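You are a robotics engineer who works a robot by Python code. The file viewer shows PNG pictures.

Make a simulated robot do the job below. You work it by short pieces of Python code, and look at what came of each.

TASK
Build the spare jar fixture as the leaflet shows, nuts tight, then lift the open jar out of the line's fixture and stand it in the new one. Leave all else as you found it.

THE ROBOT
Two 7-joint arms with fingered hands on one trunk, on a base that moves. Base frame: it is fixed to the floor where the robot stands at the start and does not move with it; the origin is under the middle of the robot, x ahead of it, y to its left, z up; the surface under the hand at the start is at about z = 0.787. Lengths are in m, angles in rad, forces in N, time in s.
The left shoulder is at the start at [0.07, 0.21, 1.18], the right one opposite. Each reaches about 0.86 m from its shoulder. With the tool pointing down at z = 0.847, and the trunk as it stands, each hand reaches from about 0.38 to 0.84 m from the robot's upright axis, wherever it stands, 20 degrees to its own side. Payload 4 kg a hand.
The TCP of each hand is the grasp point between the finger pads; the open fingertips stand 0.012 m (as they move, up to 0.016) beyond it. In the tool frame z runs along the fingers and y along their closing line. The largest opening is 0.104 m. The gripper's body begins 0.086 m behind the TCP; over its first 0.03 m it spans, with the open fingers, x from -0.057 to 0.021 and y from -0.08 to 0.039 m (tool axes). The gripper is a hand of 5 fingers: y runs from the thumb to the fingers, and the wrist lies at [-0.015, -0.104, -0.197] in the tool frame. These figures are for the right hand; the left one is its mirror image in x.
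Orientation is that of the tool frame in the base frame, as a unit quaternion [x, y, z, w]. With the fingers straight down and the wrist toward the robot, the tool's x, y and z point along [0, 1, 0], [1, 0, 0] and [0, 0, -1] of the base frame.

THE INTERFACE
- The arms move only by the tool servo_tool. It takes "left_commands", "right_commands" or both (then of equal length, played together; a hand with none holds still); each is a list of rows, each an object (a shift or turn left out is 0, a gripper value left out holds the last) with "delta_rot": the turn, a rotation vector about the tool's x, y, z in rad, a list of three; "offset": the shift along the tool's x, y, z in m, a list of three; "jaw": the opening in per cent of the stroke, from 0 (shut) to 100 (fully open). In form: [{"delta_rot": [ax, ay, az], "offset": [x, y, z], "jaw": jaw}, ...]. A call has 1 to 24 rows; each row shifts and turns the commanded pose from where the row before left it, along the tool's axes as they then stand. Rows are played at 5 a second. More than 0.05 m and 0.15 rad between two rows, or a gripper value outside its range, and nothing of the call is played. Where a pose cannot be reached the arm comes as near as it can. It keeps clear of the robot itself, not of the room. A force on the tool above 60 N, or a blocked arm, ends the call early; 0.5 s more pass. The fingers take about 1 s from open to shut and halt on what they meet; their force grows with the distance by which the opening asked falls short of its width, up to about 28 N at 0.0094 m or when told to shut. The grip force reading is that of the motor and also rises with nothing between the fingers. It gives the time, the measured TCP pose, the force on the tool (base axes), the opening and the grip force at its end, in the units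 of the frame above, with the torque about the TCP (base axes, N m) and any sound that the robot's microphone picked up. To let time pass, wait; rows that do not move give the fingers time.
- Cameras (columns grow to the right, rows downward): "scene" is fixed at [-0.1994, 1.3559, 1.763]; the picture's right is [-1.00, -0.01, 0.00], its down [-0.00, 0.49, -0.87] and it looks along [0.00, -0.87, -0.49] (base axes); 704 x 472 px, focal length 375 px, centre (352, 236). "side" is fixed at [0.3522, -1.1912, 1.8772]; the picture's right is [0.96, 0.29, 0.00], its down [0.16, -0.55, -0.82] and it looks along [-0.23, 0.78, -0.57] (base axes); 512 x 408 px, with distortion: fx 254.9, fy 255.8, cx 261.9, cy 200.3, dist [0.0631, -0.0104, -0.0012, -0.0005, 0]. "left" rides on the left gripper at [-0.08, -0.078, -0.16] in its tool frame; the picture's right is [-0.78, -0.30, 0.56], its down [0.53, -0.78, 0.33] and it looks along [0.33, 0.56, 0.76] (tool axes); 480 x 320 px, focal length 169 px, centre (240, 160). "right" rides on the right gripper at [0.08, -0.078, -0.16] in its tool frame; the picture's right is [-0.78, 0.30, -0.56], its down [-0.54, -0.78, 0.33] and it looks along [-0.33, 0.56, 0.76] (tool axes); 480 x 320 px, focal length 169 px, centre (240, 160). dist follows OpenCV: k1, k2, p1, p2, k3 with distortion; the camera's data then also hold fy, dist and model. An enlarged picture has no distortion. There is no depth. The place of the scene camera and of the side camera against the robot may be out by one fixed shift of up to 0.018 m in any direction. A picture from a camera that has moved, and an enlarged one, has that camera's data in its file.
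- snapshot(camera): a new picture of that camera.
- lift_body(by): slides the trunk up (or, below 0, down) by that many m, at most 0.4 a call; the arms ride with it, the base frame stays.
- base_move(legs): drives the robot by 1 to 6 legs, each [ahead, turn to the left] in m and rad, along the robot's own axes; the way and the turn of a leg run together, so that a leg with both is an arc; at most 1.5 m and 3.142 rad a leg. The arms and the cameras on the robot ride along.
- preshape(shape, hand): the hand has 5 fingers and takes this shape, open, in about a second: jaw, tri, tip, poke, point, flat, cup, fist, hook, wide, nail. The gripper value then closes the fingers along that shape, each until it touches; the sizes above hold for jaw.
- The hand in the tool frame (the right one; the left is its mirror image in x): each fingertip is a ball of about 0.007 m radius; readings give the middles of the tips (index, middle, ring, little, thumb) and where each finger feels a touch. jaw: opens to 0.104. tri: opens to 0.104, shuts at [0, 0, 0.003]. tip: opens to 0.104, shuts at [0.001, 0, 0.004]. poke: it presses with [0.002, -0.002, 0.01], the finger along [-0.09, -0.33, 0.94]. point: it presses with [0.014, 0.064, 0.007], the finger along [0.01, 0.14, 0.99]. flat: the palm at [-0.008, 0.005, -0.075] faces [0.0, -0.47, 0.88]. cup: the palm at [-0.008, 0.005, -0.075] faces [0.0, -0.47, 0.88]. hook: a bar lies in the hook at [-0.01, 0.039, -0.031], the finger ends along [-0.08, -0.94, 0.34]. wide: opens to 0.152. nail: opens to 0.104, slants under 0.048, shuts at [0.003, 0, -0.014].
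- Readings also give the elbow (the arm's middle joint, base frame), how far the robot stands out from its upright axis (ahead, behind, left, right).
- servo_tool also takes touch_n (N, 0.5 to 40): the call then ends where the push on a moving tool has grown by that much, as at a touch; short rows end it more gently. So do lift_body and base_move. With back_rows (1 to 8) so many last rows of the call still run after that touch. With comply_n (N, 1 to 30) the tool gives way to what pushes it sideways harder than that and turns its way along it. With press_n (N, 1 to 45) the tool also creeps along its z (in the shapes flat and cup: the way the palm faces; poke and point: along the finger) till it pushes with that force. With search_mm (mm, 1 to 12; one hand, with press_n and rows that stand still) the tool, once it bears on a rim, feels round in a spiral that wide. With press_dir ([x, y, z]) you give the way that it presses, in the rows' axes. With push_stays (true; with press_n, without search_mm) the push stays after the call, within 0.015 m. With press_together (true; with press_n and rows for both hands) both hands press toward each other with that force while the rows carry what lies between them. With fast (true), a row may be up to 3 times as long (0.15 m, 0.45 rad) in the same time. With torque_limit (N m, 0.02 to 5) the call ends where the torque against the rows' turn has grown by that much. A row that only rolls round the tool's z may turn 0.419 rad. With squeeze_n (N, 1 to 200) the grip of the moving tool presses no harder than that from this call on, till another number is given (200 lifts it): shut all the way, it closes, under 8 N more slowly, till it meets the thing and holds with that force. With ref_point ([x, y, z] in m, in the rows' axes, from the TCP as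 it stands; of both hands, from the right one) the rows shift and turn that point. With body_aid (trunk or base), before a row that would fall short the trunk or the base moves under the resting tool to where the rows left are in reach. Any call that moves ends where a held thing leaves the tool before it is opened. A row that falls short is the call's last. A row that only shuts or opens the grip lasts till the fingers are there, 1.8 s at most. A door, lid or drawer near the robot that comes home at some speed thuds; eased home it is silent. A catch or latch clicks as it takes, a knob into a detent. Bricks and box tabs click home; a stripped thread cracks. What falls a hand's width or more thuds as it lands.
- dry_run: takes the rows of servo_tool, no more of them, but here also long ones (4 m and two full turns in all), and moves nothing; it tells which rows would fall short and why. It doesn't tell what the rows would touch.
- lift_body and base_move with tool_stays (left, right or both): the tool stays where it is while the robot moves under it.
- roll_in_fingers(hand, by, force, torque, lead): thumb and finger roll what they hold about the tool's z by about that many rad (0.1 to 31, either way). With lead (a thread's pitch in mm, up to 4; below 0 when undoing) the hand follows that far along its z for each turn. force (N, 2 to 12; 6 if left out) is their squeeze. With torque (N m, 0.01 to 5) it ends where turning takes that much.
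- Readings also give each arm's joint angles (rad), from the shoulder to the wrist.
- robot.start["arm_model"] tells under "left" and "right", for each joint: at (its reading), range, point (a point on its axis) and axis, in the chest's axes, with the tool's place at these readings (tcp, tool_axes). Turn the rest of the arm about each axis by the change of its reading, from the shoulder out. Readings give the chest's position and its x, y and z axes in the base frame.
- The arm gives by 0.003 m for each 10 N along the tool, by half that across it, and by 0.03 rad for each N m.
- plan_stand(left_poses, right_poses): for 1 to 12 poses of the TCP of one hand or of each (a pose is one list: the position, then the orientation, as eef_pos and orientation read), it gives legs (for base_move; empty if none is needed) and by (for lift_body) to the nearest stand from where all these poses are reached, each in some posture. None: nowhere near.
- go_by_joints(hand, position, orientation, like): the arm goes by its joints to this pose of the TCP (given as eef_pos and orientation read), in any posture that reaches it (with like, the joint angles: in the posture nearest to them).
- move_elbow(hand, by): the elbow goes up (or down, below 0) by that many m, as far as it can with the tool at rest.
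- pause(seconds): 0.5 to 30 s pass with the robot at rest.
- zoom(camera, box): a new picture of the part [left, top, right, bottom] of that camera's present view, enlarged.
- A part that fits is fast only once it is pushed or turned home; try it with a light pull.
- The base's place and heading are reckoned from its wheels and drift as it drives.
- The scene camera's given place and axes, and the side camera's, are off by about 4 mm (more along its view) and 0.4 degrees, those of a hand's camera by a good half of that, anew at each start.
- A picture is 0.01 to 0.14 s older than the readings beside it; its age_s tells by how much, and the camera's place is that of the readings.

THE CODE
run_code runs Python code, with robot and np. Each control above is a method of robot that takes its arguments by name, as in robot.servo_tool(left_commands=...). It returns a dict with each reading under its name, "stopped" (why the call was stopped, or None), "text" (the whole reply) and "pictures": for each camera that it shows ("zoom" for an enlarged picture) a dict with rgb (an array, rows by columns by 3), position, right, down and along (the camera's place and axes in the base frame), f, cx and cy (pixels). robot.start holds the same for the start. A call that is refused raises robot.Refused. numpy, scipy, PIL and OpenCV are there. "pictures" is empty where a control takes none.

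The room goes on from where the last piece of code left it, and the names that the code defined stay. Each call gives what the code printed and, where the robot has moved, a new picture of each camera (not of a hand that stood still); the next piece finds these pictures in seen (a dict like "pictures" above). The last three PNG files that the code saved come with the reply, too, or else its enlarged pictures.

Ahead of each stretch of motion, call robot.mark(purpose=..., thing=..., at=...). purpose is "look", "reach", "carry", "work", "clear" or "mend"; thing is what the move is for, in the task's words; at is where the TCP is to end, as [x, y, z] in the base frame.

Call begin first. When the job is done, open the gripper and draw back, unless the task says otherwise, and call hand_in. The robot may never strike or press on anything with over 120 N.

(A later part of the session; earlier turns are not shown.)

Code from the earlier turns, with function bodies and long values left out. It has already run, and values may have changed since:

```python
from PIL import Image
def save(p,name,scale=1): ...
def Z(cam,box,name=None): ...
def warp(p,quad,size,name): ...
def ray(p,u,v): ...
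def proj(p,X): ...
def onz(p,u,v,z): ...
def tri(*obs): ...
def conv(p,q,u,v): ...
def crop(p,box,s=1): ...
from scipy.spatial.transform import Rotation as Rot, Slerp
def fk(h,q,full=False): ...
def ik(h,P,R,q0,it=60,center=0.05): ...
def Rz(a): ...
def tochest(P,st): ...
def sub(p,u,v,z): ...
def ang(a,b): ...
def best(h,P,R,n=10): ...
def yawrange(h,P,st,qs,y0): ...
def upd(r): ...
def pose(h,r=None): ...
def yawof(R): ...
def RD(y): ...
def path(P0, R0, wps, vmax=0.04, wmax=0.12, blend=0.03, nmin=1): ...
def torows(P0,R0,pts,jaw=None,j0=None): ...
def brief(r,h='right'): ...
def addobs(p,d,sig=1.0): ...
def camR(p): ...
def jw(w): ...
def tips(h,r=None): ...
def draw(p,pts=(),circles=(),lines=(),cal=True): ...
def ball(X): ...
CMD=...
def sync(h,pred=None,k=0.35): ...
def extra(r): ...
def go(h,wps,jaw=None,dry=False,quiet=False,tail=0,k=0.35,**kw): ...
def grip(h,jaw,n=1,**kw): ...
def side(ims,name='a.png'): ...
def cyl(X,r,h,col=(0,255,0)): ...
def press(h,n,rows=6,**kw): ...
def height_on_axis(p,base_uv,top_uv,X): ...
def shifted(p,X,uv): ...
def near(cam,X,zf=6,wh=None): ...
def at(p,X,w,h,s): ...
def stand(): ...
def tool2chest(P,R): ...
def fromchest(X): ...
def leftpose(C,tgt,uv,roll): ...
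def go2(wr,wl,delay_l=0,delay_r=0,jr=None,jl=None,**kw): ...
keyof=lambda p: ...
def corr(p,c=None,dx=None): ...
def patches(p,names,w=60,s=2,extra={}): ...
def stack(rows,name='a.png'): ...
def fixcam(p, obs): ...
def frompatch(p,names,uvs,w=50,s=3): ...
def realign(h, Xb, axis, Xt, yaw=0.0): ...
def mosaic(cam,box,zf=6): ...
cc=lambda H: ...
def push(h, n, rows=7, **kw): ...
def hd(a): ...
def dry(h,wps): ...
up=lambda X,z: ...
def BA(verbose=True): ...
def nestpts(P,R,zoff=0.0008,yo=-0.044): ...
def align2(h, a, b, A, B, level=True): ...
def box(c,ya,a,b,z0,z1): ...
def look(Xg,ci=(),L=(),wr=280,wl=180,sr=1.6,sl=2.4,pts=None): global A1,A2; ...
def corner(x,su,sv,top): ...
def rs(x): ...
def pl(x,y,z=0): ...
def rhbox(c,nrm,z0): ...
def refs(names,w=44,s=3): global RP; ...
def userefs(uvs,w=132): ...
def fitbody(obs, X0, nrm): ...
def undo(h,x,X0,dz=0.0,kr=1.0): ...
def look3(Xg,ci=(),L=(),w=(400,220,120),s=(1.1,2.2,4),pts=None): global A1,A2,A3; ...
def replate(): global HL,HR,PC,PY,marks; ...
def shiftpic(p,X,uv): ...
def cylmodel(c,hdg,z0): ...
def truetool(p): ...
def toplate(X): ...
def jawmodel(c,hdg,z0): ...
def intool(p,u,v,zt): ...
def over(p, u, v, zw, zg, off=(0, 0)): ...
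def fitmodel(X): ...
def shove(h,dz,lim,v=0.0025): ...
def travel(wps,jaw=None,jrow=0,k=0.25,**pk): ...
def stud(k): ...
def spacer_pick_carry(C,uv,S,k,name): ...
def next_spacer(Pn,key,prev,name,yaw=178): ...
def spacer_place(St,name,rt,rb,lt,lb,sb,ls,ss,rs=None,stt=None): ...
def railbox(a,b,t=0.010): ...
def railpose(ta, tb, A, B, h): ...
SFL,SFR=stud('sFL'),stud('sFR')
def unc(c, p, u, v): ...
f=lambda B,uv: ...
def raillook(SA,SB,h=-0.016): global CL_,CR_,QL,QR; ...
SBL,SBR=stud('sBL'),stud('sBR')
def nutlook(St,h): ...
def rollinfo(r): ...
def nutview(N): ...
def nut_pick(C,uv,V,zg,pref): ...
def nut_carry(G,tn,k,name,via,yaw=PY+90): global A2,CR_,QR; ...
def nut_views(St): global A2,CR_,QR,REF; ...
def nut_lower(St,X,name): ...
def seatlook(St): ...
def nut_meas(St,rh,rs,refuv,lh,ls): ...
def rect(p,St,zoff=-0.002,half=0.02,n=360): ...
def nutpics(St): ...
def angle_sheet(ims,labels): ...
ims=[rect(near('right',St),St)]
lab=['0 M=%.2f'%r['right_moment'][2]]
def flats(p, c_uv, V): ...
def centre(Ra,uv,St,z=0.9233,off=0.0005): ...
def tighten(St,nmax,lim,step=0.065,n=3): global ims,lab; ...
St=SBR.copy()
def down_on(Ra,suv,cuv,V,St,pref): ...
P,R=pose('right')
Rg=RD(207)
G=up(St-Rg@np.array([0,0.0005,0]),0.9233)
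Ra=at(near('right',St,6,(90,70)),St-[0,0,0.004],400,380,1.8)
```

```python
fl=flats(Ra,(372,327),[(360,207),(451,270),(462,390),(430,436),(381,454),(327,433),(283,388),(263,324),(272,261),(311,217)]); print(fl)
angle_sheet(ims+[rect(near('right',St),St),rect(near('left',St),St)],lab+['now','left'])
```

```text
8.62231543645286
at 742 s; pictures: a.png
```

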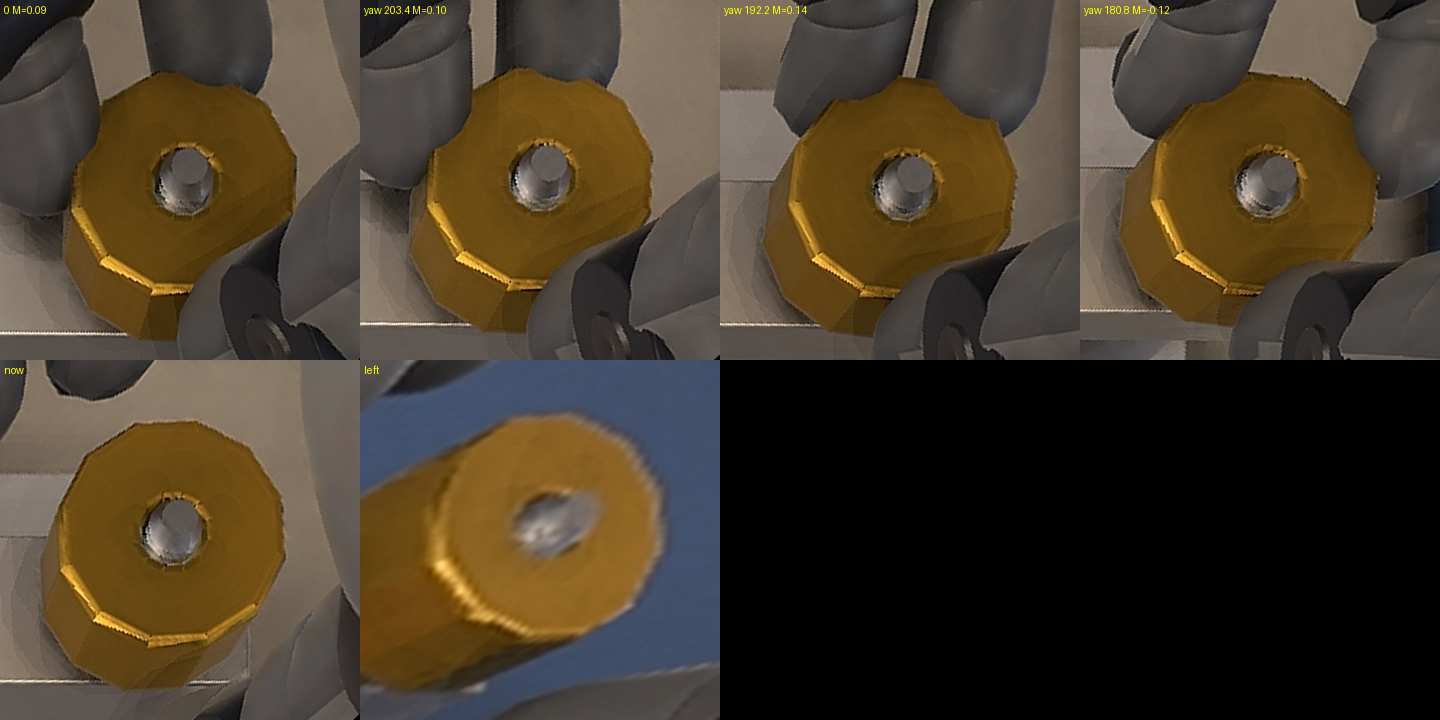

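```python
QR=mosaic('right',[0,20,260,280],6)
angle_sheet([rect(QR,s_,zoff=-0.0022) for s_ in(SFL,SBL,SFR,SBR)],['FL nut4 (was 20)','BL nut3 (was 12)','FR nut2','BR nut1'])
```

```text
at 742 s; pictures: a.png
```

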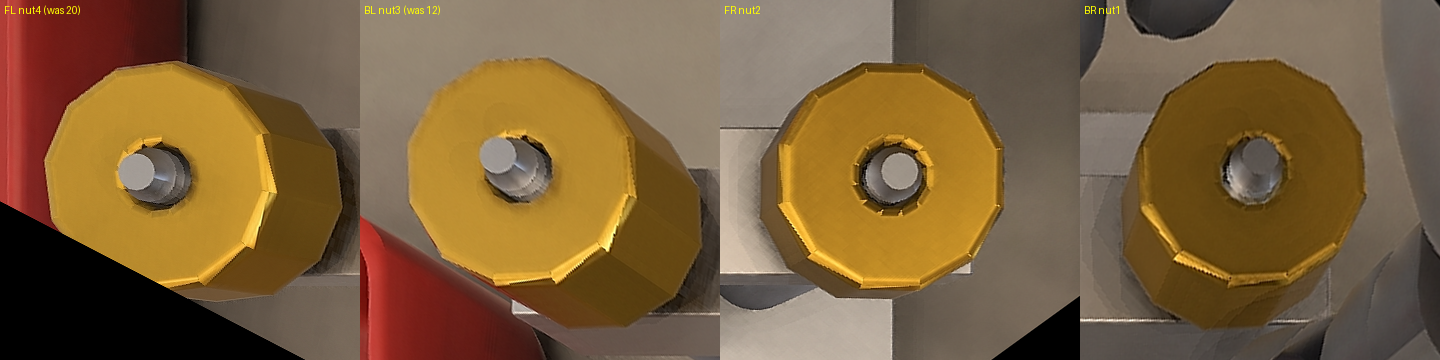

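```python
Pm=pose('right')[0]; c0=intool(Ra,383,324,Pm[2]-St[2]); print(np.round(c0*1000,1))
P,R=CMD['right']; Xs=P+R@c0; Rg=RD(213); G=up(Xs-Rg@np.array([0,0.0005,0]),0.9233)
r=go('right',[(G,Rg)],k=0); CMD['right']=(up(St-Rg@np.array([0,0.0005,0]),0.9233),Rg)
r=grip('right',0,squeeze_n=200); M0=r['right_moment'][2]
ims=[rect(near('right',St),St)]; lab=['0 M=%.2f'%M0]
def turn(n,lim,step=0.04):
    r=upd(robot.servo_tool(right_commands=[{'delta_rot':[0,0,step]}]*n,torque_limit=lim)); brief(r); print('   ',r.get('right_touch'),[e for e in extra(r) if 'touch' not in e and 'stopped' not in e])
    R_=pose('right')[1]; ims.append(rect(near('right',St),St)); lab.append('yaw %.1f M=%.2f'%(np.degrees(np.arctan2(R_[1,1],R_[0,1]))%360,r['right_moment'][2])); angle_sheet(ims,lab); return r
r=turn(6,round(0.28-max(0,M0),2))
```

```text
[-6.2 -1.5 -2.4]
t=743.1 right P=[-1.162   0.0869  0.924 ] yaw=213.03 tilt=0.26 F=[0.1, 0.4, 0.5] M=[0.01, 0.0, -0.06] w=0.0365 g=0.0 stop=None
   err mm [ 0.8 -2.8  0.7] rot [-0.21 -0.15  0.03] []
t=744.6 right P=[-1.1615  0.0864  0.9237] yaw=213.13 tilt=0.32 F=[-0.5, -2.2, -0.4] M=[-0.03, -0.04, 0.04] w=0.016 g=27.8 stop=None
    [0.0072, 0.0144, 0.0041] [-0.0011, -0.0175, 0.0033] ['left_mean force: [-0.22, -0.03, 0.01]', 'right_mean force: [-0.46, -0.53, 0.07]', 'right_touch: [[0.0064, 0.0111, 0.0041], [-0.0082, 0.0118, 0.0025], -, -, [0.0, -0.0123, 0.0014]]']
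t=746.2 right P=[-1.1604  0.086   0.9236] yaw=199.54 tilt=0.23 F=[0.8, -4.0, 0.7] M=[-0.03, 0.04, 0.17] w=0.0136 g=27.4 stop=None
    [[0.0059, 0.0103, 0.0046], [-0.0086, 0.0116, 0.0036], None, None, [-0.0019, -0.012, 0.0017]] []
at 746 s; pictures: scene, right, side, a.png
```

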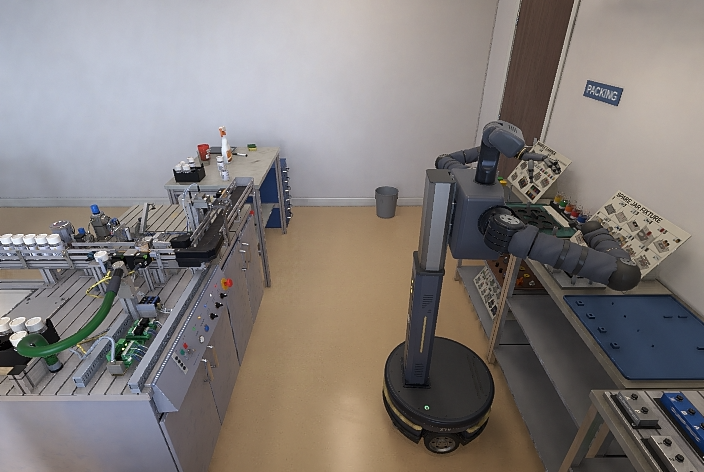

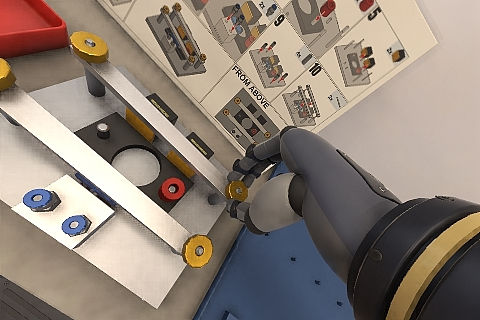

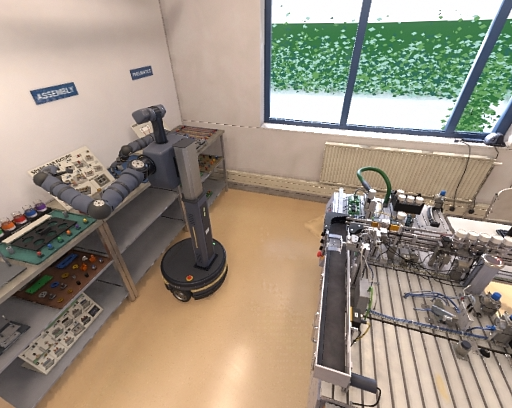

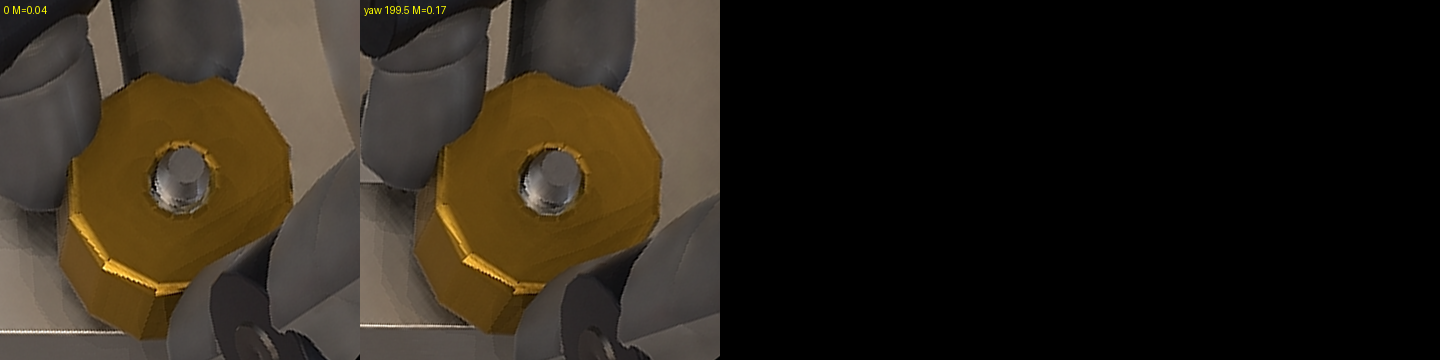

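```python
r=turn(3,0.14)
if r['right_moment'][2]>0.15 and not r['stopped'] and abs(pose('right')[0][1]-CMD['right'][0][1])<0.0028: r=turn(3,0.12)
```

```text
t=747.2 right P=[-1.1607  0.086   0.9236] yaw=192.66 tilt=0.11 F=[-0.2, -4.3, 0.3] M=[-0.07, 0.04, 0.18] w=0.0136 g=28.2 stop=None
    [[0.0058, 0.0103, 0.0038], [-0.0081, 0.0109, 0.0039], None, None, [-0.0016, -0.0117, 0.0013]] []
t=748.1 right P=[-1.1615  0.0857  0.9234] yaw=186.16 tilt=0.41 F=[-0.3, -7.5, 0.8] M=[-0.01, 0.07, 0.2] w=0.014 g=28.5 stop=None
    [[0.0061, 0.0092, 0.0036], [-0.0069, 0.0121, 0.0037], None, None, [0.0037, -0.0113, 0.0019]] []
at 748 s; pictures: scene, right, side, a.png
```

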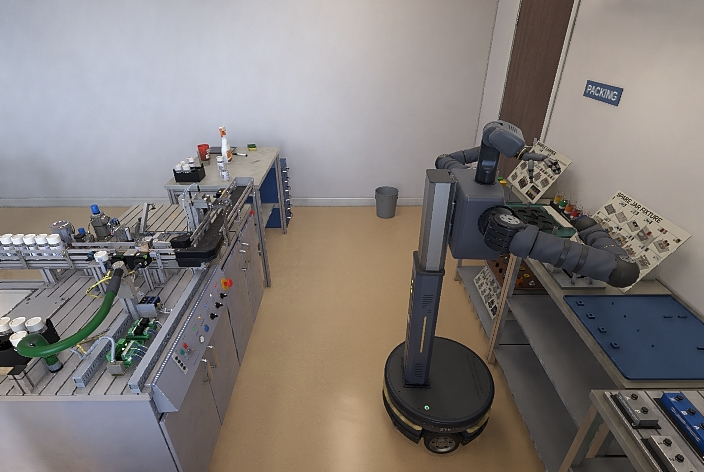

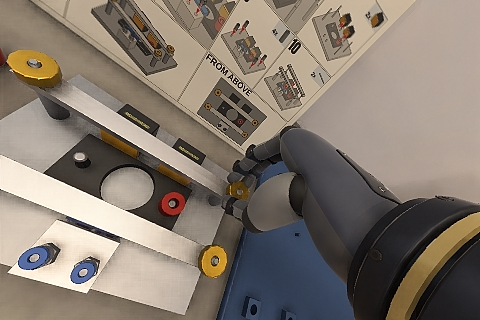

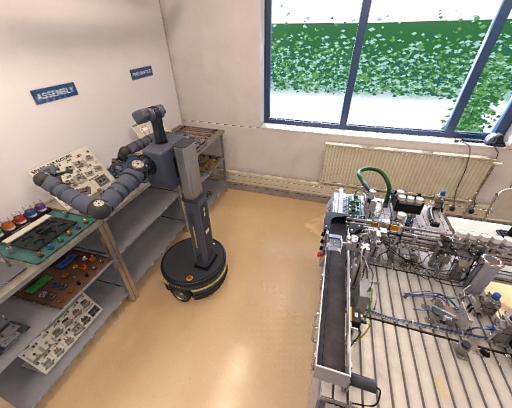

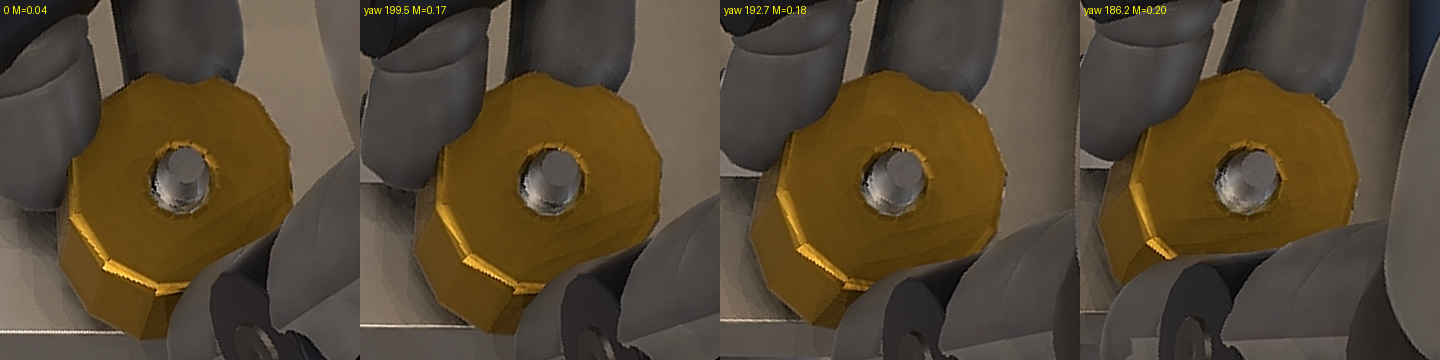

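```python
r=grip('right',jw(0.036))
Rg=RD(208); P,R=CMD['right']; CMD['right']=(P,R@Rot.from_rotvec([0,0,0.48]).as_matrix())
G=up(St-Rg@np.array([0.0003,0.0,0]),0.9212)
r=go('right',[(up(G,0.936),RD(190)),(up(G,0.95),RD(200))],wmax=0.12,k=0.4,blend=0.004)
r=upd(robot.preshape(shape='tip',hand='right'))
r=go('right',[(up(G,0.944),Rg)],jaw=jw(0.035),nmin=2,k=0.4)
Ra=at(near('right',St,6,(90,70)),St-[0,0,0.004],400,380,1.8); draw(Ra,[],[(St-[0,0,0.002],0.013),(St,0.002,(255,0,0))]).save('a.png')
```

```text
t=750.5 right P=[-1.1618  0.0862  0.9231] yaw=186.24 tilt=0.41 F=[-0.1, 0.3, -0.4] M=[0.01, -0.01, 0.03] w=0.0376 g=0.1 stop=None
    [0.0089, 0.0247, 0.0037] [0.0, -0.0265, 0.0029] ['left_mean force: [-0.04, -0.22, -0.02]', 'right_mean force: [0.12, -1.75, 0.08]']
t=751.9 right P=[-1.1612  0.0885  0.9504] yaw=200.20 tilt=0.26 F=[0.2, -0.6, -0.3] M=[0.0, -0.01, -0.01] w=0.0376 g=0.1 stop=None
   err mm [1.  0.7 0.4] rot [ 0.12 -0.23  0.2 ] []
t=754.2 right P=[-1.1635  0.0881  0.9447] yaw=207.99 tilt=0.26 F=[0.4, -0.2, 0.3] M=[-0.01, 0.03, -0.02] w=0.0424 g=0.7 stop=None
   err mm [-1.3  0.3  0.7] rot [-0.22 -0.14 -0.01] []
at 754 s; pictures: scene, right, side, a.png
```

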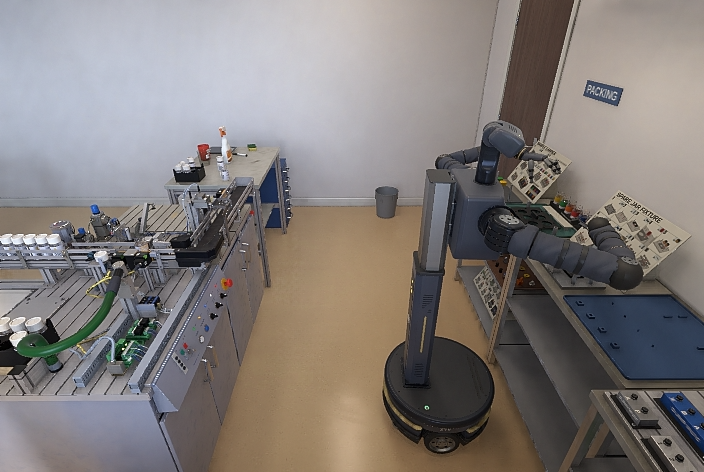

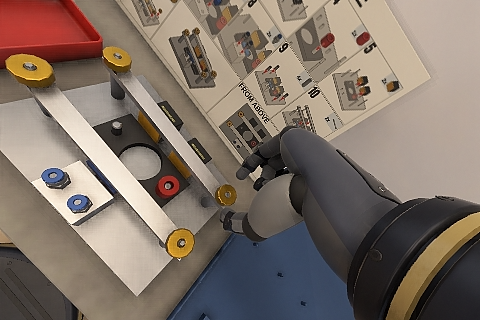

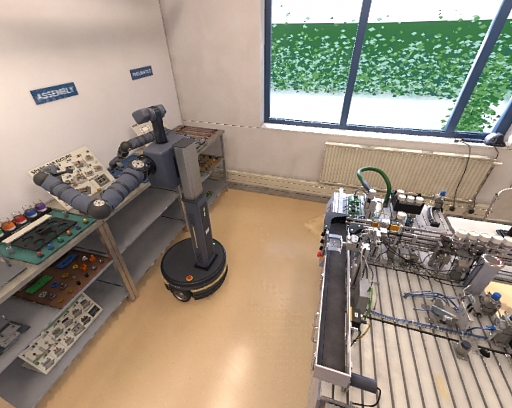

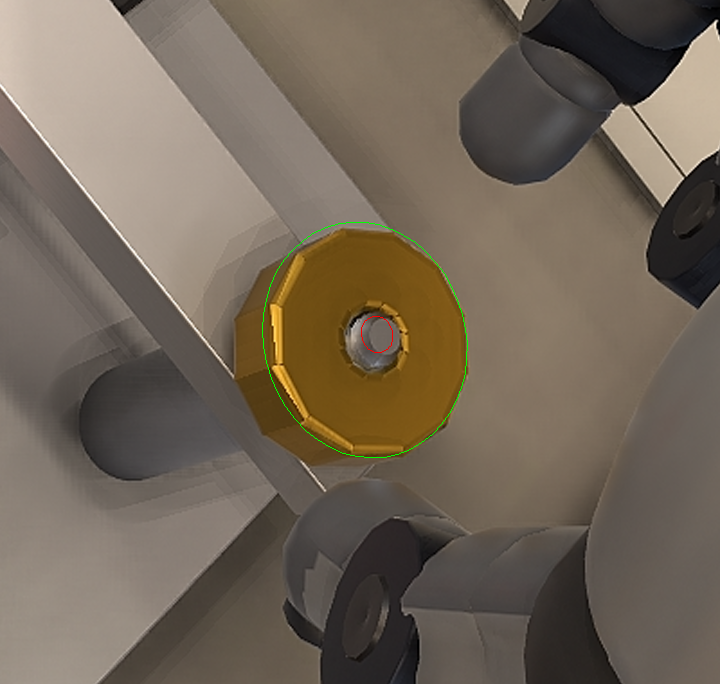

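```python
fl=flats(Ra,(375,339),[(346,228),(397,233),(441,264),(465,316),(467,372),(447,421),(404,452),(353,451),(303,421),(274,367),(273,305),(298,253)]); print(fl)
Pm=pose('right')[0]; c0=intool(Ra,383,335,Pm[2]-St[2]); print(np.round(c0*1000,1))
yw=180+fl-2; P,R=CMD['right']; Xs=P+R@c0; Rg=RD(yw); G=up(Xs-Rg@np.array([0.0003,0.0003,0]),0.9212)
r=go('right',[(up(G,0.939),Rg),(G,None)],vmax=0.009,wmax=0.08,k=0,blend=0.002); CMD['right']=(up(St,0.9212),Rg)
robot.mark(purpose='work',thing='nut 1, tighten',at=CMD['right'][0].tolist())
r=grip('right',0,squeeze_n=200); M0=r['right_moment'][2]
ims=[rect(near('right',St),St)]; lab=['0 M=%.2f'%M0]
def turn2(n,step=0.055):
    r=upd(robot.servo_tool(right_commands=[{'delta_rot':[0,0,step]}]*n)); brief(r); print('   ',r.get('right_touch'),[e for e in extra(r) if 'touch' not in e and 'stopped' not in e])
    P,R=CMD['right']; CMD['right']=(P,R@Rot.from_rotvec([0,0,step*n]).as_matrix())
    R_=pose('right')[1]; ims.append(rect(near('right',St),St)); lab.append('yaw %.1f M=%.2f'%(np.degrees(np.arctan2(R_[1,1],R_[0,1]))%360,r['right_moment'][2])); angle_sheet(ims,lab); return r
r=turn2(4)
```

```text
23.29047049726195
[-1.  -0.7 19. ]
t=755.6 right P=[-1.1621  0.0894  0.9212] yaw=201.35 tilt=0.26 F=[-0.9, -0.5, 0.7] M=[-0.02, 0.01, 0.01] w=0.0358 g=0.0 stop=None
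   err mm [ 0.3 -0.1  0. ] rot [ 0.12 -0.22  0.06] []
t=757.1 right P=[-1.162   0.0894  0.9212] yaw=201.35 tilt=0.11 F=[0.2, 0.3, 0.7] M=[0.02, 0.0, -0.01] w=0.0188 g=28.1 stop=None
    [0.0004, 0.0165, 0.0029] [-0.0007, -0.0168, 0.002] ['left_mean force: [-0.01, 0.07, -0.04]', 'right_mean force: [0.26, 0.03, 0.27]', 'right_touch: [[-0.0004, 0.014, 0.0031], -, -, -, [-0.0001, -0.0121, 0.0031]]']
t=758.4 right P=[-1.1614  0.0888  0.9202] yaw=189.01 tilt=0.32 F=[0.7, -1.5, 1.7] M=[-0.03, -0.01, 0.11] w=0.0185 g=27.9 stop=None
    [[-0.0004, 0.0132, 0.0036], None, None, None, [-0.0033, -0.0121, 0.0022]] []
at 758 s; pictures: scene, right, side, a.png
```

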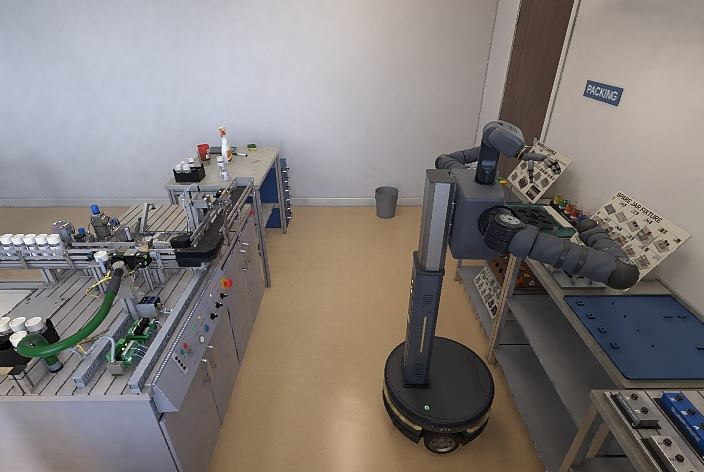

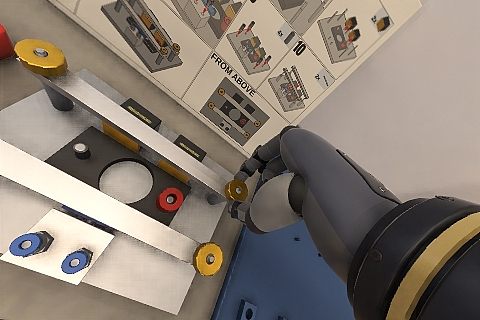

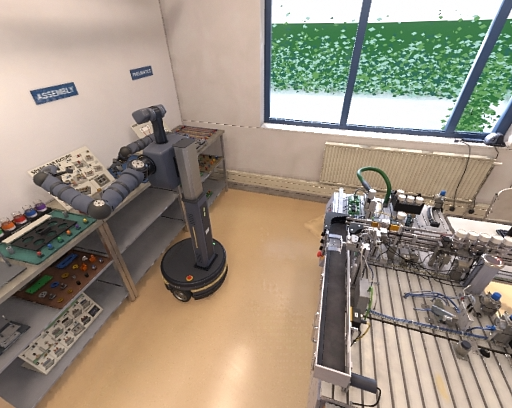

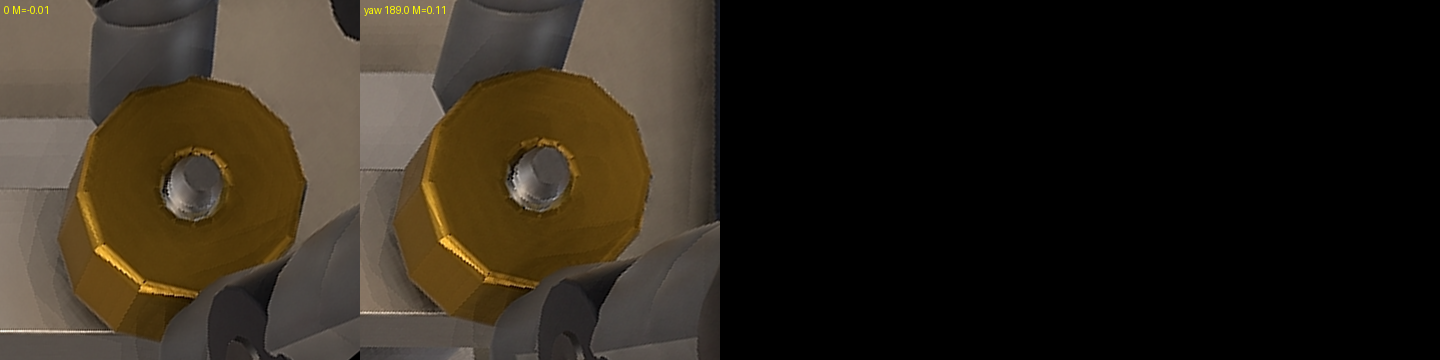

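```python
r=turn2(3)
if r['right_moment'][2]>0.16 and r['right_moment'][2]<0.3 and np.hypot(*r['right_ft_force'][:2])<6: r=turn2(3)
```

```text
t=759.4 right P=[-1.1626  0.0915  0.921 ] yaw=179.27 tilt=0.11 F=[0.4, 2.7, 0.4] M=[0.02, 0.03, 0.08] w=0.0176 g=27.4 stop=None
    [[0.0007, 0.0126, 0.0024], None, None, None, [-0.0009, -0.0109, 0.003]] []
at 759 s; pictures: scene, right, side, a.png
```

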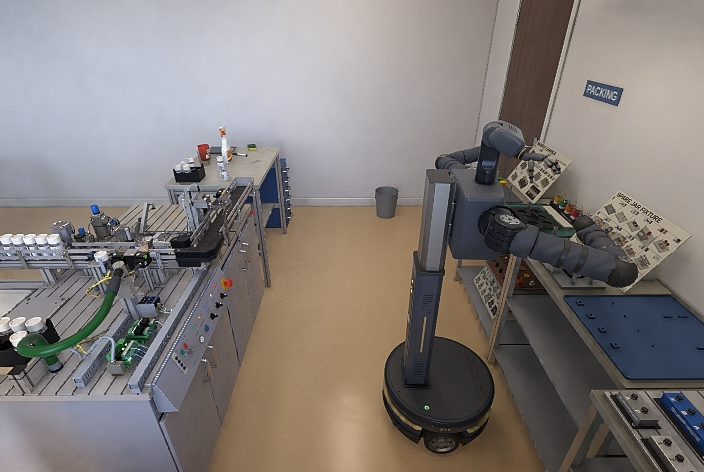

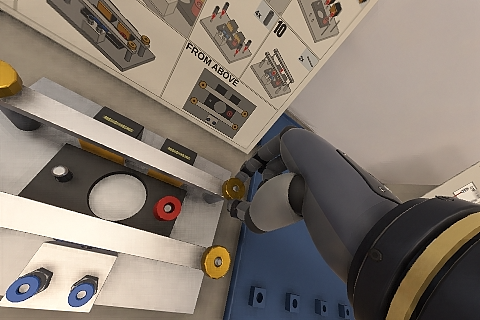

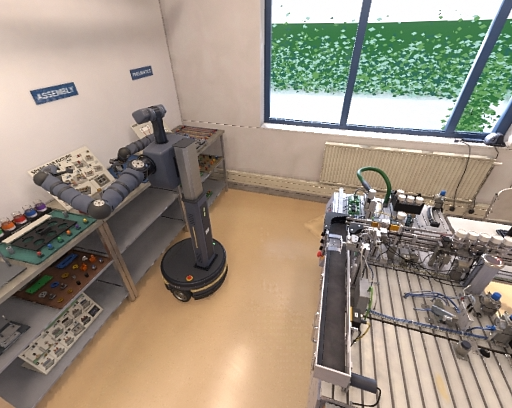

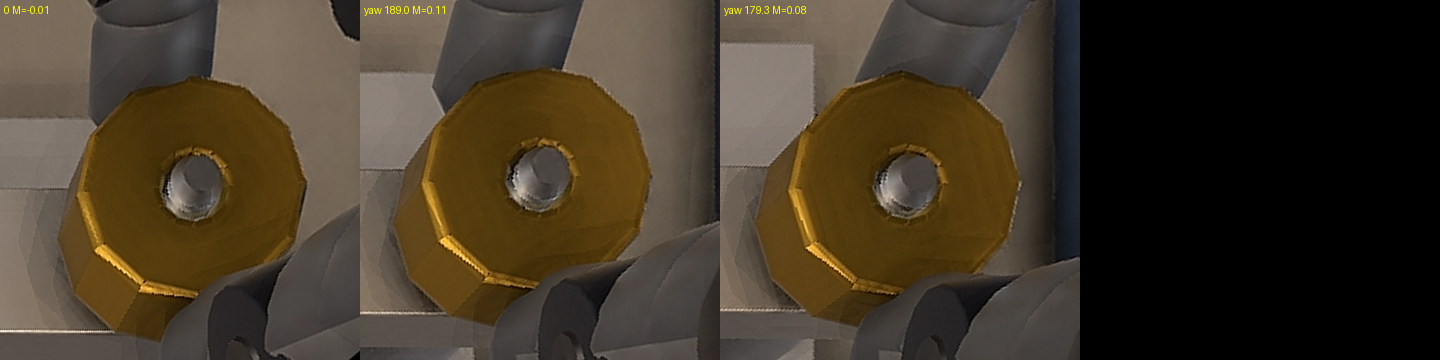

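```python
r=grip('right',jw(0.035))
Rg=RD(231.7); G=up(St+[0,0.0,0],0.9226)
r=go('right',[(G,Rg)],wmax=0.22,k=0.3)
Ra=at(near('right',St,6,(90,70)),St-[0,0,0.004],400,380,1.8); draw(Ra,[],[(St-[0,0,0.002],0.013),(St,0.002,(255,0,0))]).save('a.png')
```

```text
t=760.9 right P=[-1.1629  0.0907  0.9216] yaw=179.35 tilt=0.11 F=[-0.4, 0.1, -0.8] M=[-0.02, 0.04, -0.03] w=0.0371 g=0.1 stop=None
    [0.0004, 0.0248, 0.0045] [0.0, -0.0265, 0.0031] ['left_mean force: [-0.01, -0.1, 0.0]', 'right_mean force: [0.06, 0.72, 0.16]']
t=763.2 right P=[-1.1613  0.0897  0.9223] yaw=231.72 tilt=0.11 F=[-0.6, 1.2, -0.2] M=[-0.02, 0.02, 0.02] w=0.0371 g=0.1 stop=None
   err mm [ 0.8  2.2 -0.3] rot [0.04 0.11 0.02] []
at 763 s; pictures: scene, right, side, a.png
```

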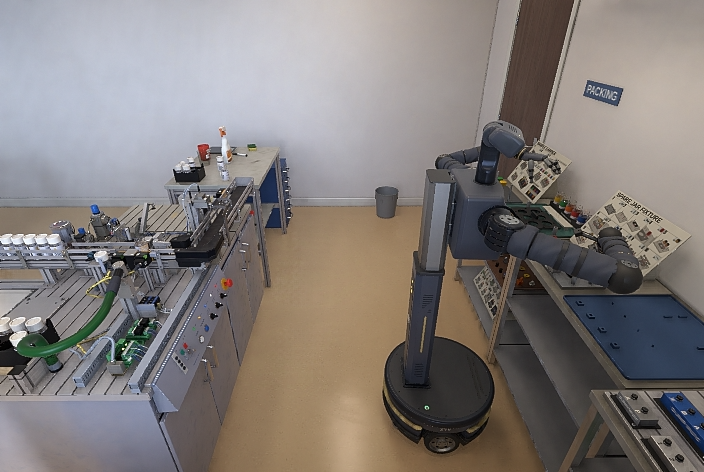

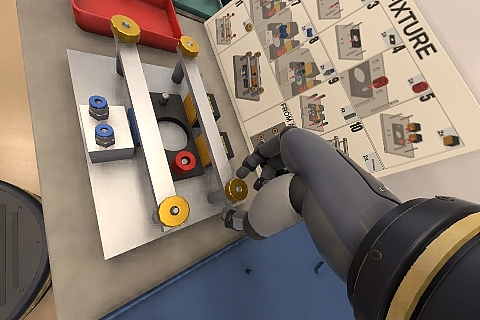

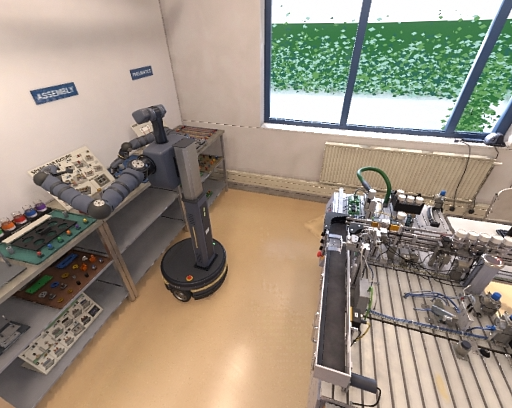

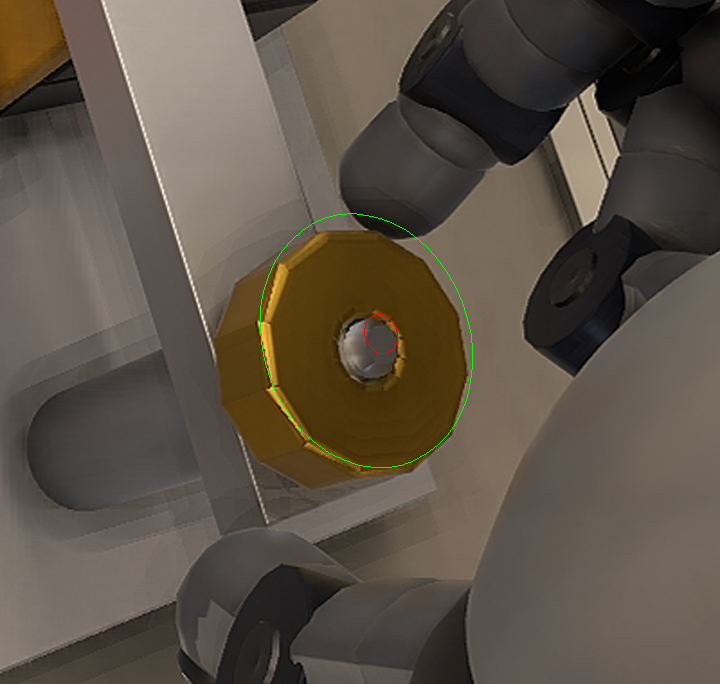

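```python
Pm=pose('right')[0]; c0=intool(Ra,380,346,Pm[2]-St[2]); print(np.round(c0*1000,1))
P,R=CMD['right']; d=R@(c0-[-0.0003,0.0003,0]); d[2]=0
if np.linalg.norm(d)>0.0007: r=go('right',[(P+d,None)],k=0,quiet=True)
CMD['right']=(up(St,0.9226),R)
r=grip('right',0,squeeze_n=200); M0=r['right_moment'][2]
ims=[rect(near('right',St),St)]; lab=['0 M=%.2f'%M0]
r=turn(3,0.4,step=0.22)
```

```text
[-1.2  1.7 -3.4]
t=765.2 right P=[-1.1627  0.0884  0.9203] yaw=231.72 tilt=0.11 F=[-1.9, -0.8, 0.3] M=[-0.03, 0.03, 0.0] w=0.0194 g=28.1 stop=None
    [0.0006, 0.0163, 0.0043] [-0.0001, -0.0183, 0.0019] ['left_mean force: [-0.09, 0.15, -0.08]', 'right_mean force: [-0.54, -0.32, -0.2]', 'right_touch: [[0.0019, 0.0114, 0.0043], -, -, -, [-0.0007, -0.0123, 0.0019]]']
t=766.3 right P=[-1.1658  0.089   0.9205] yaw=193.49 tilt=0.32 F=[-3.7, 0.0, 0.2] M=[-0.08, 0.02, 0.21] w=0.0163 g=28.1 stop=None
    [[0.0005, 0.0094, 0.0032], None, None, None, [-0.0063, -0.0131, 0.0015]] []
at 766 s; pictures: scene, right, side, a.png
```

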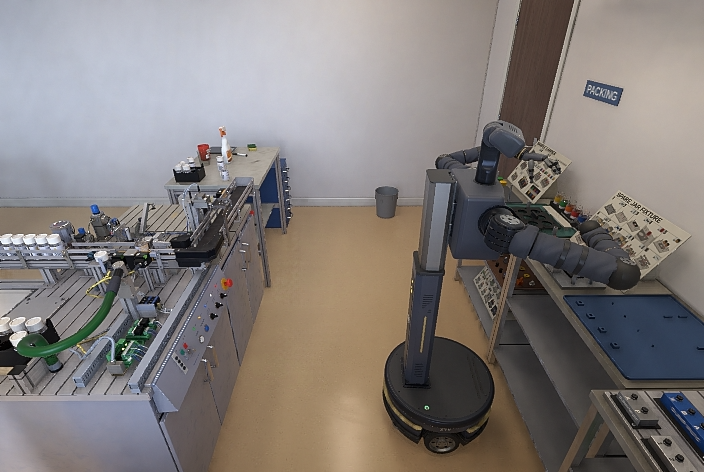

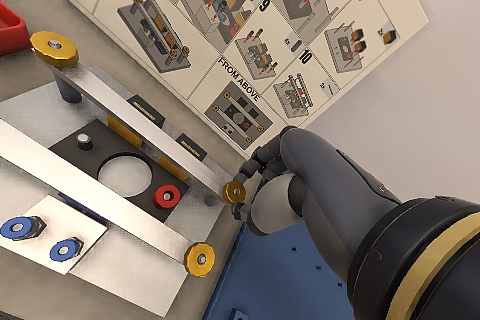

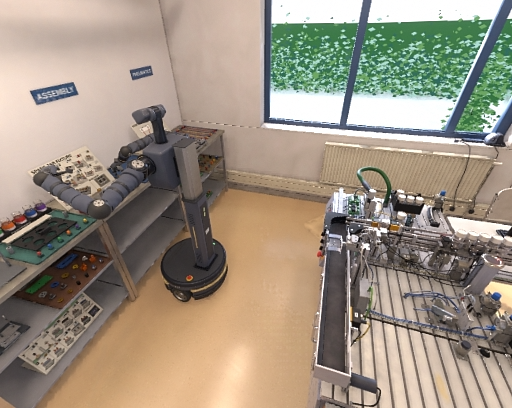

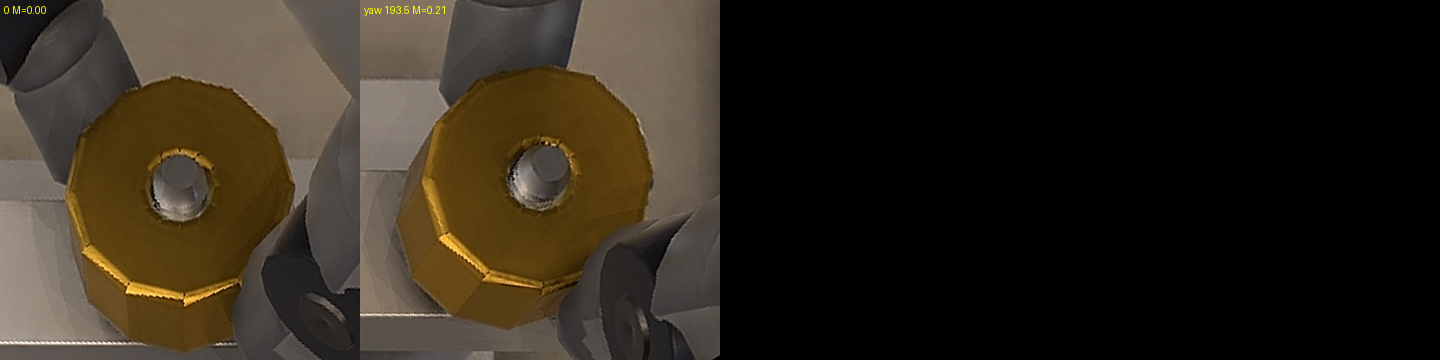

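```python
from scipy import ndimage as ndi
def enh(im,c):
    a=np.asarray(im).astype(float)[...,:2].mean(2); h=ndi.gaussian_filter(a,1.2)-ndi.gaussian_filter(a,8)
    h=h[int(c[1])-125:int(c[1])+125,int(c[0])-125:int(c[0])+125]
    return h
hs_=[enh(ims[0],(181,187)),enh(ims[1],(181,174))]
side([Image.fromarray(np.clip(128+h*45,0,255).astype(np.uint8)).resize((700,700),Image.BICUBIC).convert('RGB') for h in hs_])
th=np.radians(np.arange(360)); rr=np.arange(48,98,1.0)
pol=[ndi.map_coordinates(h,[125-np.outer(rr,np.sin(th)),125+np.outer(rr,np.cos(th))],order=1) for h in hs_]
mask=np.ones(360); mask[270:360]=0
pol=[np.clip(p_,-2.5,2.5)*mask for p_ in pol]
cc=[(s,(pol[0]*np.roll(pol[1],s,1)).sum()/np.sqrt((pol[0]**2).sum()*(pol[1]**2).sum())) for s in range(-10,50)]
print([(s,round(c,2)) for s,c in cc])
```

```text
[(-10, np.float64(0.23)), (-9, np.float64(0.23)), (-8, np.float64(0.24)), (-7, np.float64(0.24)), (-6, np.float64(0.25)), (-5, np.float64(0.26)), (-4, np.float64(0.26)), (-3, np.float64(0.27)), (-2, np.float64(0.27)), (-1, np.float64(0.28)), (0, np.float64(0.28)), (1, np.float64(0.29)), (2, np.float64(0.29)), (3, np.float64(0.3)), (4, np.float64(0.3)), (5, np.float64(0.31)), (6, np.float64(0.32)), (7, np.float64(0.33)), (8, np.float64(0.34)), (9, np.float64(0.35)), (10, np.float64(0.36)), (11, np.float64(0.37)), (12, np.float64(0.38)), (13, np.float64(0.38)), (14, np.float64(0.39)), (15, np.float64(0.39)), (16, np.float64(0.4)), (17, np.float64(0.41)), (18, np.float64(0.42)), (19, np.float64(0.43)), (20, np.float64(0.43)), (21, np.float64(0.44)), (22, np.float64(0.44)), (23, np.float64(0.44)), (24, np.float64(0.45)), (25, np.float64(0.46)), (26, np.float64(0.46)), (27, np.float64(0.48)), (28, np.float64(0.49)), (29, np.float64(0.5)), (30, np.float64(0.52)), (31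, np.float64(0.54)), (32, np.float64(0.56)), (33, np.float64(0.57)), (34, np.float64(0.58)), (35, np.float64(0.59)), (36, np.float64(0.6)), (37, np.float64(0.6)), (38, np.float64(0.59)), (39, np.float64(0.59)), (40, np.float64(0.57)), (41, np.float64(0.56)), (42, np.float64(0.54)), (43, np.float64(0.53)), (44, np.float64(0.52)), (45, np.float64(0.51)), (46, np.float64(0.5)), (47, np.float64(0.49)), (48, np.float64(0.47)), (49, np.float64(0.46))]
at 766 s; pictures: a.png
```

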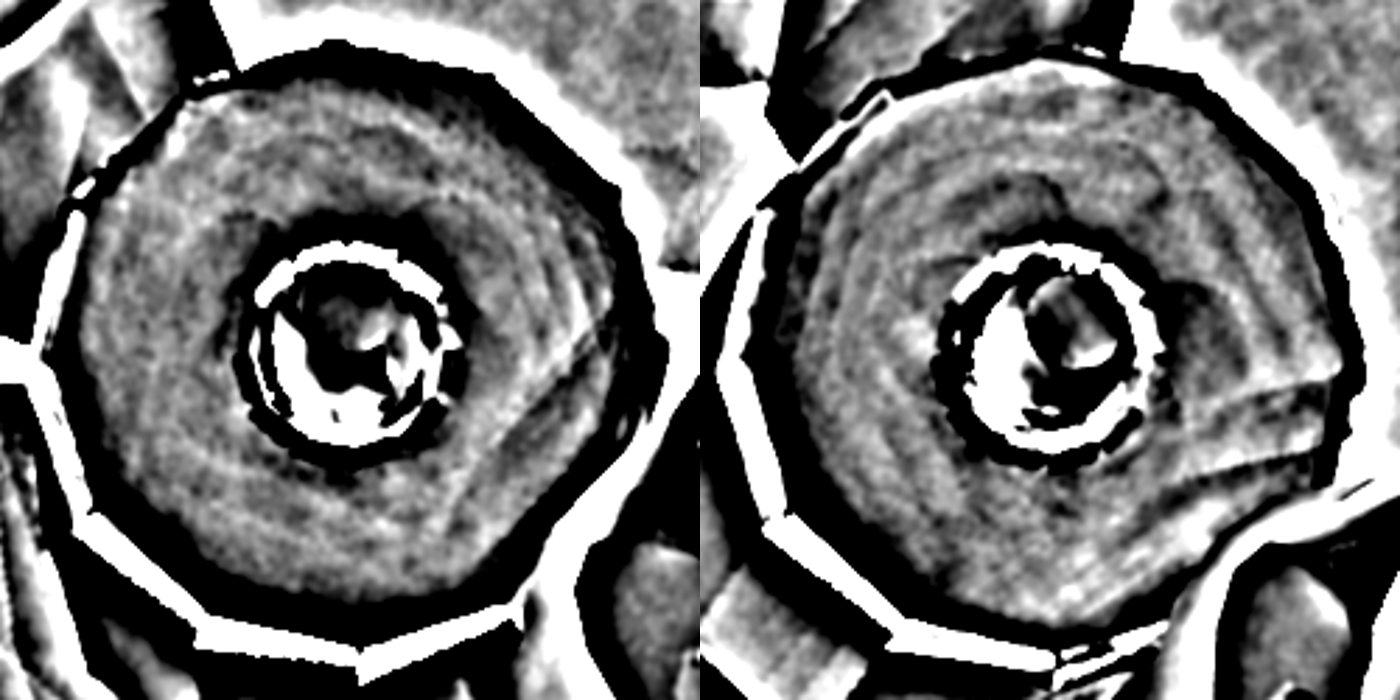

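```python
def hold(s=0.5):
    r=upd(robot.pause(seconds=s)); brief(r); print('   ',r.get('right_touch'),r['right_fingertips'][0],r['right_fingertips'][4],r.get('right_mean force'))
    R_=pose('right')[1]; ims.append(rect(near('right',St),St)); lab.append('t %.1f M=%.2f'%(r['time'],r['right_moment'][2])); angle_sheet(ims,lab); return r
r=hold(0.5); r=hold(0.5)
```

```text
t=766.8 right P=[-1.1659  0.0899  0.9213] yaw=193.65 tilt=0.41 F=[-2.6, 2.1, -0.9] M=[-0.02, 0.05, 0.2] w=0.0163 g=27.9 stop=None
    [[0.0015, 0.0093, 0.0025], None, None, None, [-0.0047, -0.0128, 0.0009]] [0.0004, 0.0135, 0.0037] [-0.0075, -0.0173, 0.0009] [-2.66, 0.9, 0.17]
t=767.3 right P=[-1.1659  0.0971  0.9203] yaw=193.16 tilt=0.62 F=[-1.7, 14.4, 0.4] M=[0.06, 0.03, 0.15] w=0.0157 g=27.8 stop=None
    [[0.0021, 0.0087, 0.0029], None, None, None, [0.001, -0.0118, 0.0017]] [0.0013, 0.0123, 0.0035] [-0.0015, -0.015, 0.0018] [-2.14, 11.43, -0.1]
at 767 s; pictures: scene, right, side, a.png
```

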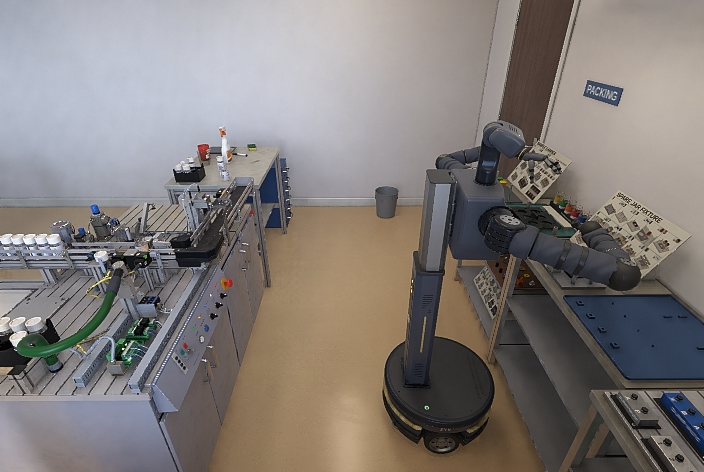

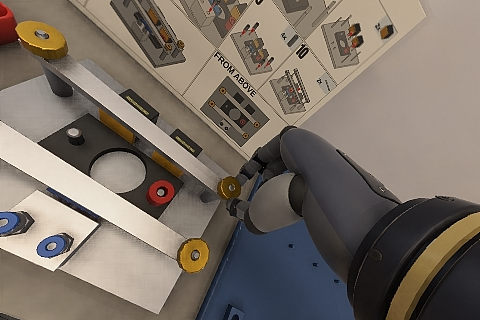

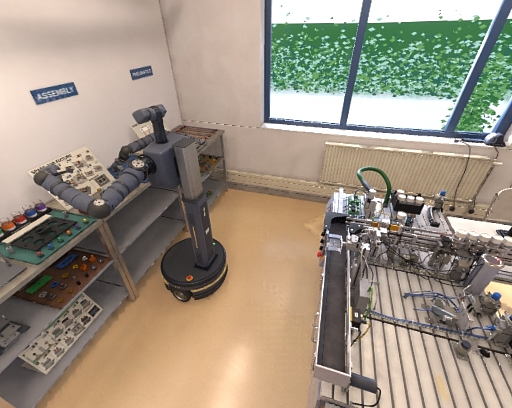

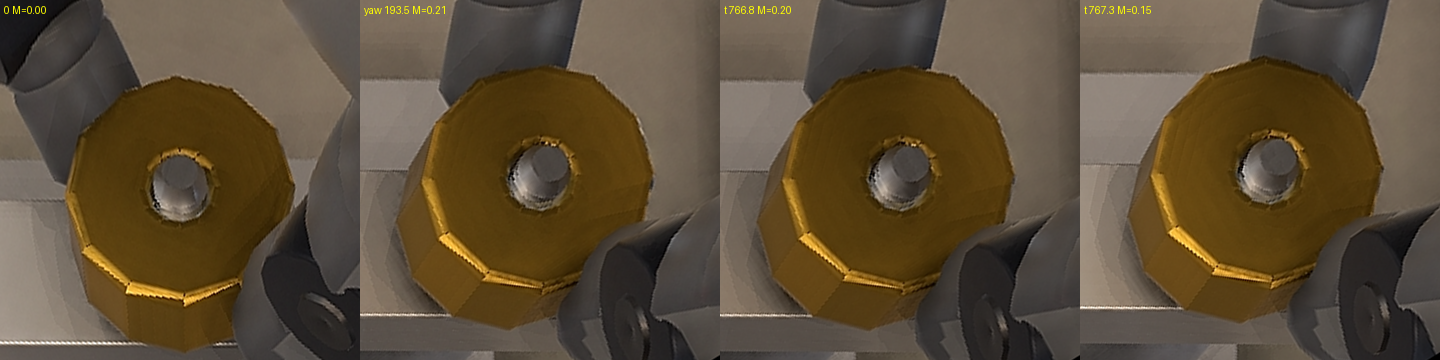

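```python
r=grip('right',jw(0.036))
P,R=CMD['right']; CMD['right']=(P,R@Rot.from_rotvec([0,0,0.66]).as_matrix())
Rg=RD(204); G=up(St,0.9236)
r=go('right',[(G,Rg)],wmax=0.15,k=0.3,nmin=2)
Ra=at(near('right',St,6,(90,70)),St-[0,0,0.004],400,380,1.8); draw(Ra,[],[(St-[0,0,0.002],0.013),(St,0.002,(255,0,0))]).save('a.png')
```

```text
t=769.4 right P=[-1.1664  0.0971  0.9207] yaw=193.24 tilt=0.62 F=[-0.3, -1.5, -0.7] M=[0.03, -0.01, 0.01] w=0.0381 g=0.1 stop=None
    [0.0007, 0.0257, 0.0039] [-0.0002, -0.0264, 0.0037] ['left_mean force: [-0.14, 0.12, -0.12]', 'right_mean force: [-1.79, 6.33, 0.13]']
t=770.4 right P=[-1.164   0.0897  0.9218] yaw=204.08 tilt=0.34 F=[0.3, 0.4, 0.7] M=[-0.03, 0.0, 0.01] w=0.0381 g=0.0 stop=None
   err mm [-1.9  2.2 -1.8] rot [0.19 0.29 0.08] []
at 770 s; pictures: scene, right, side, a.png
```

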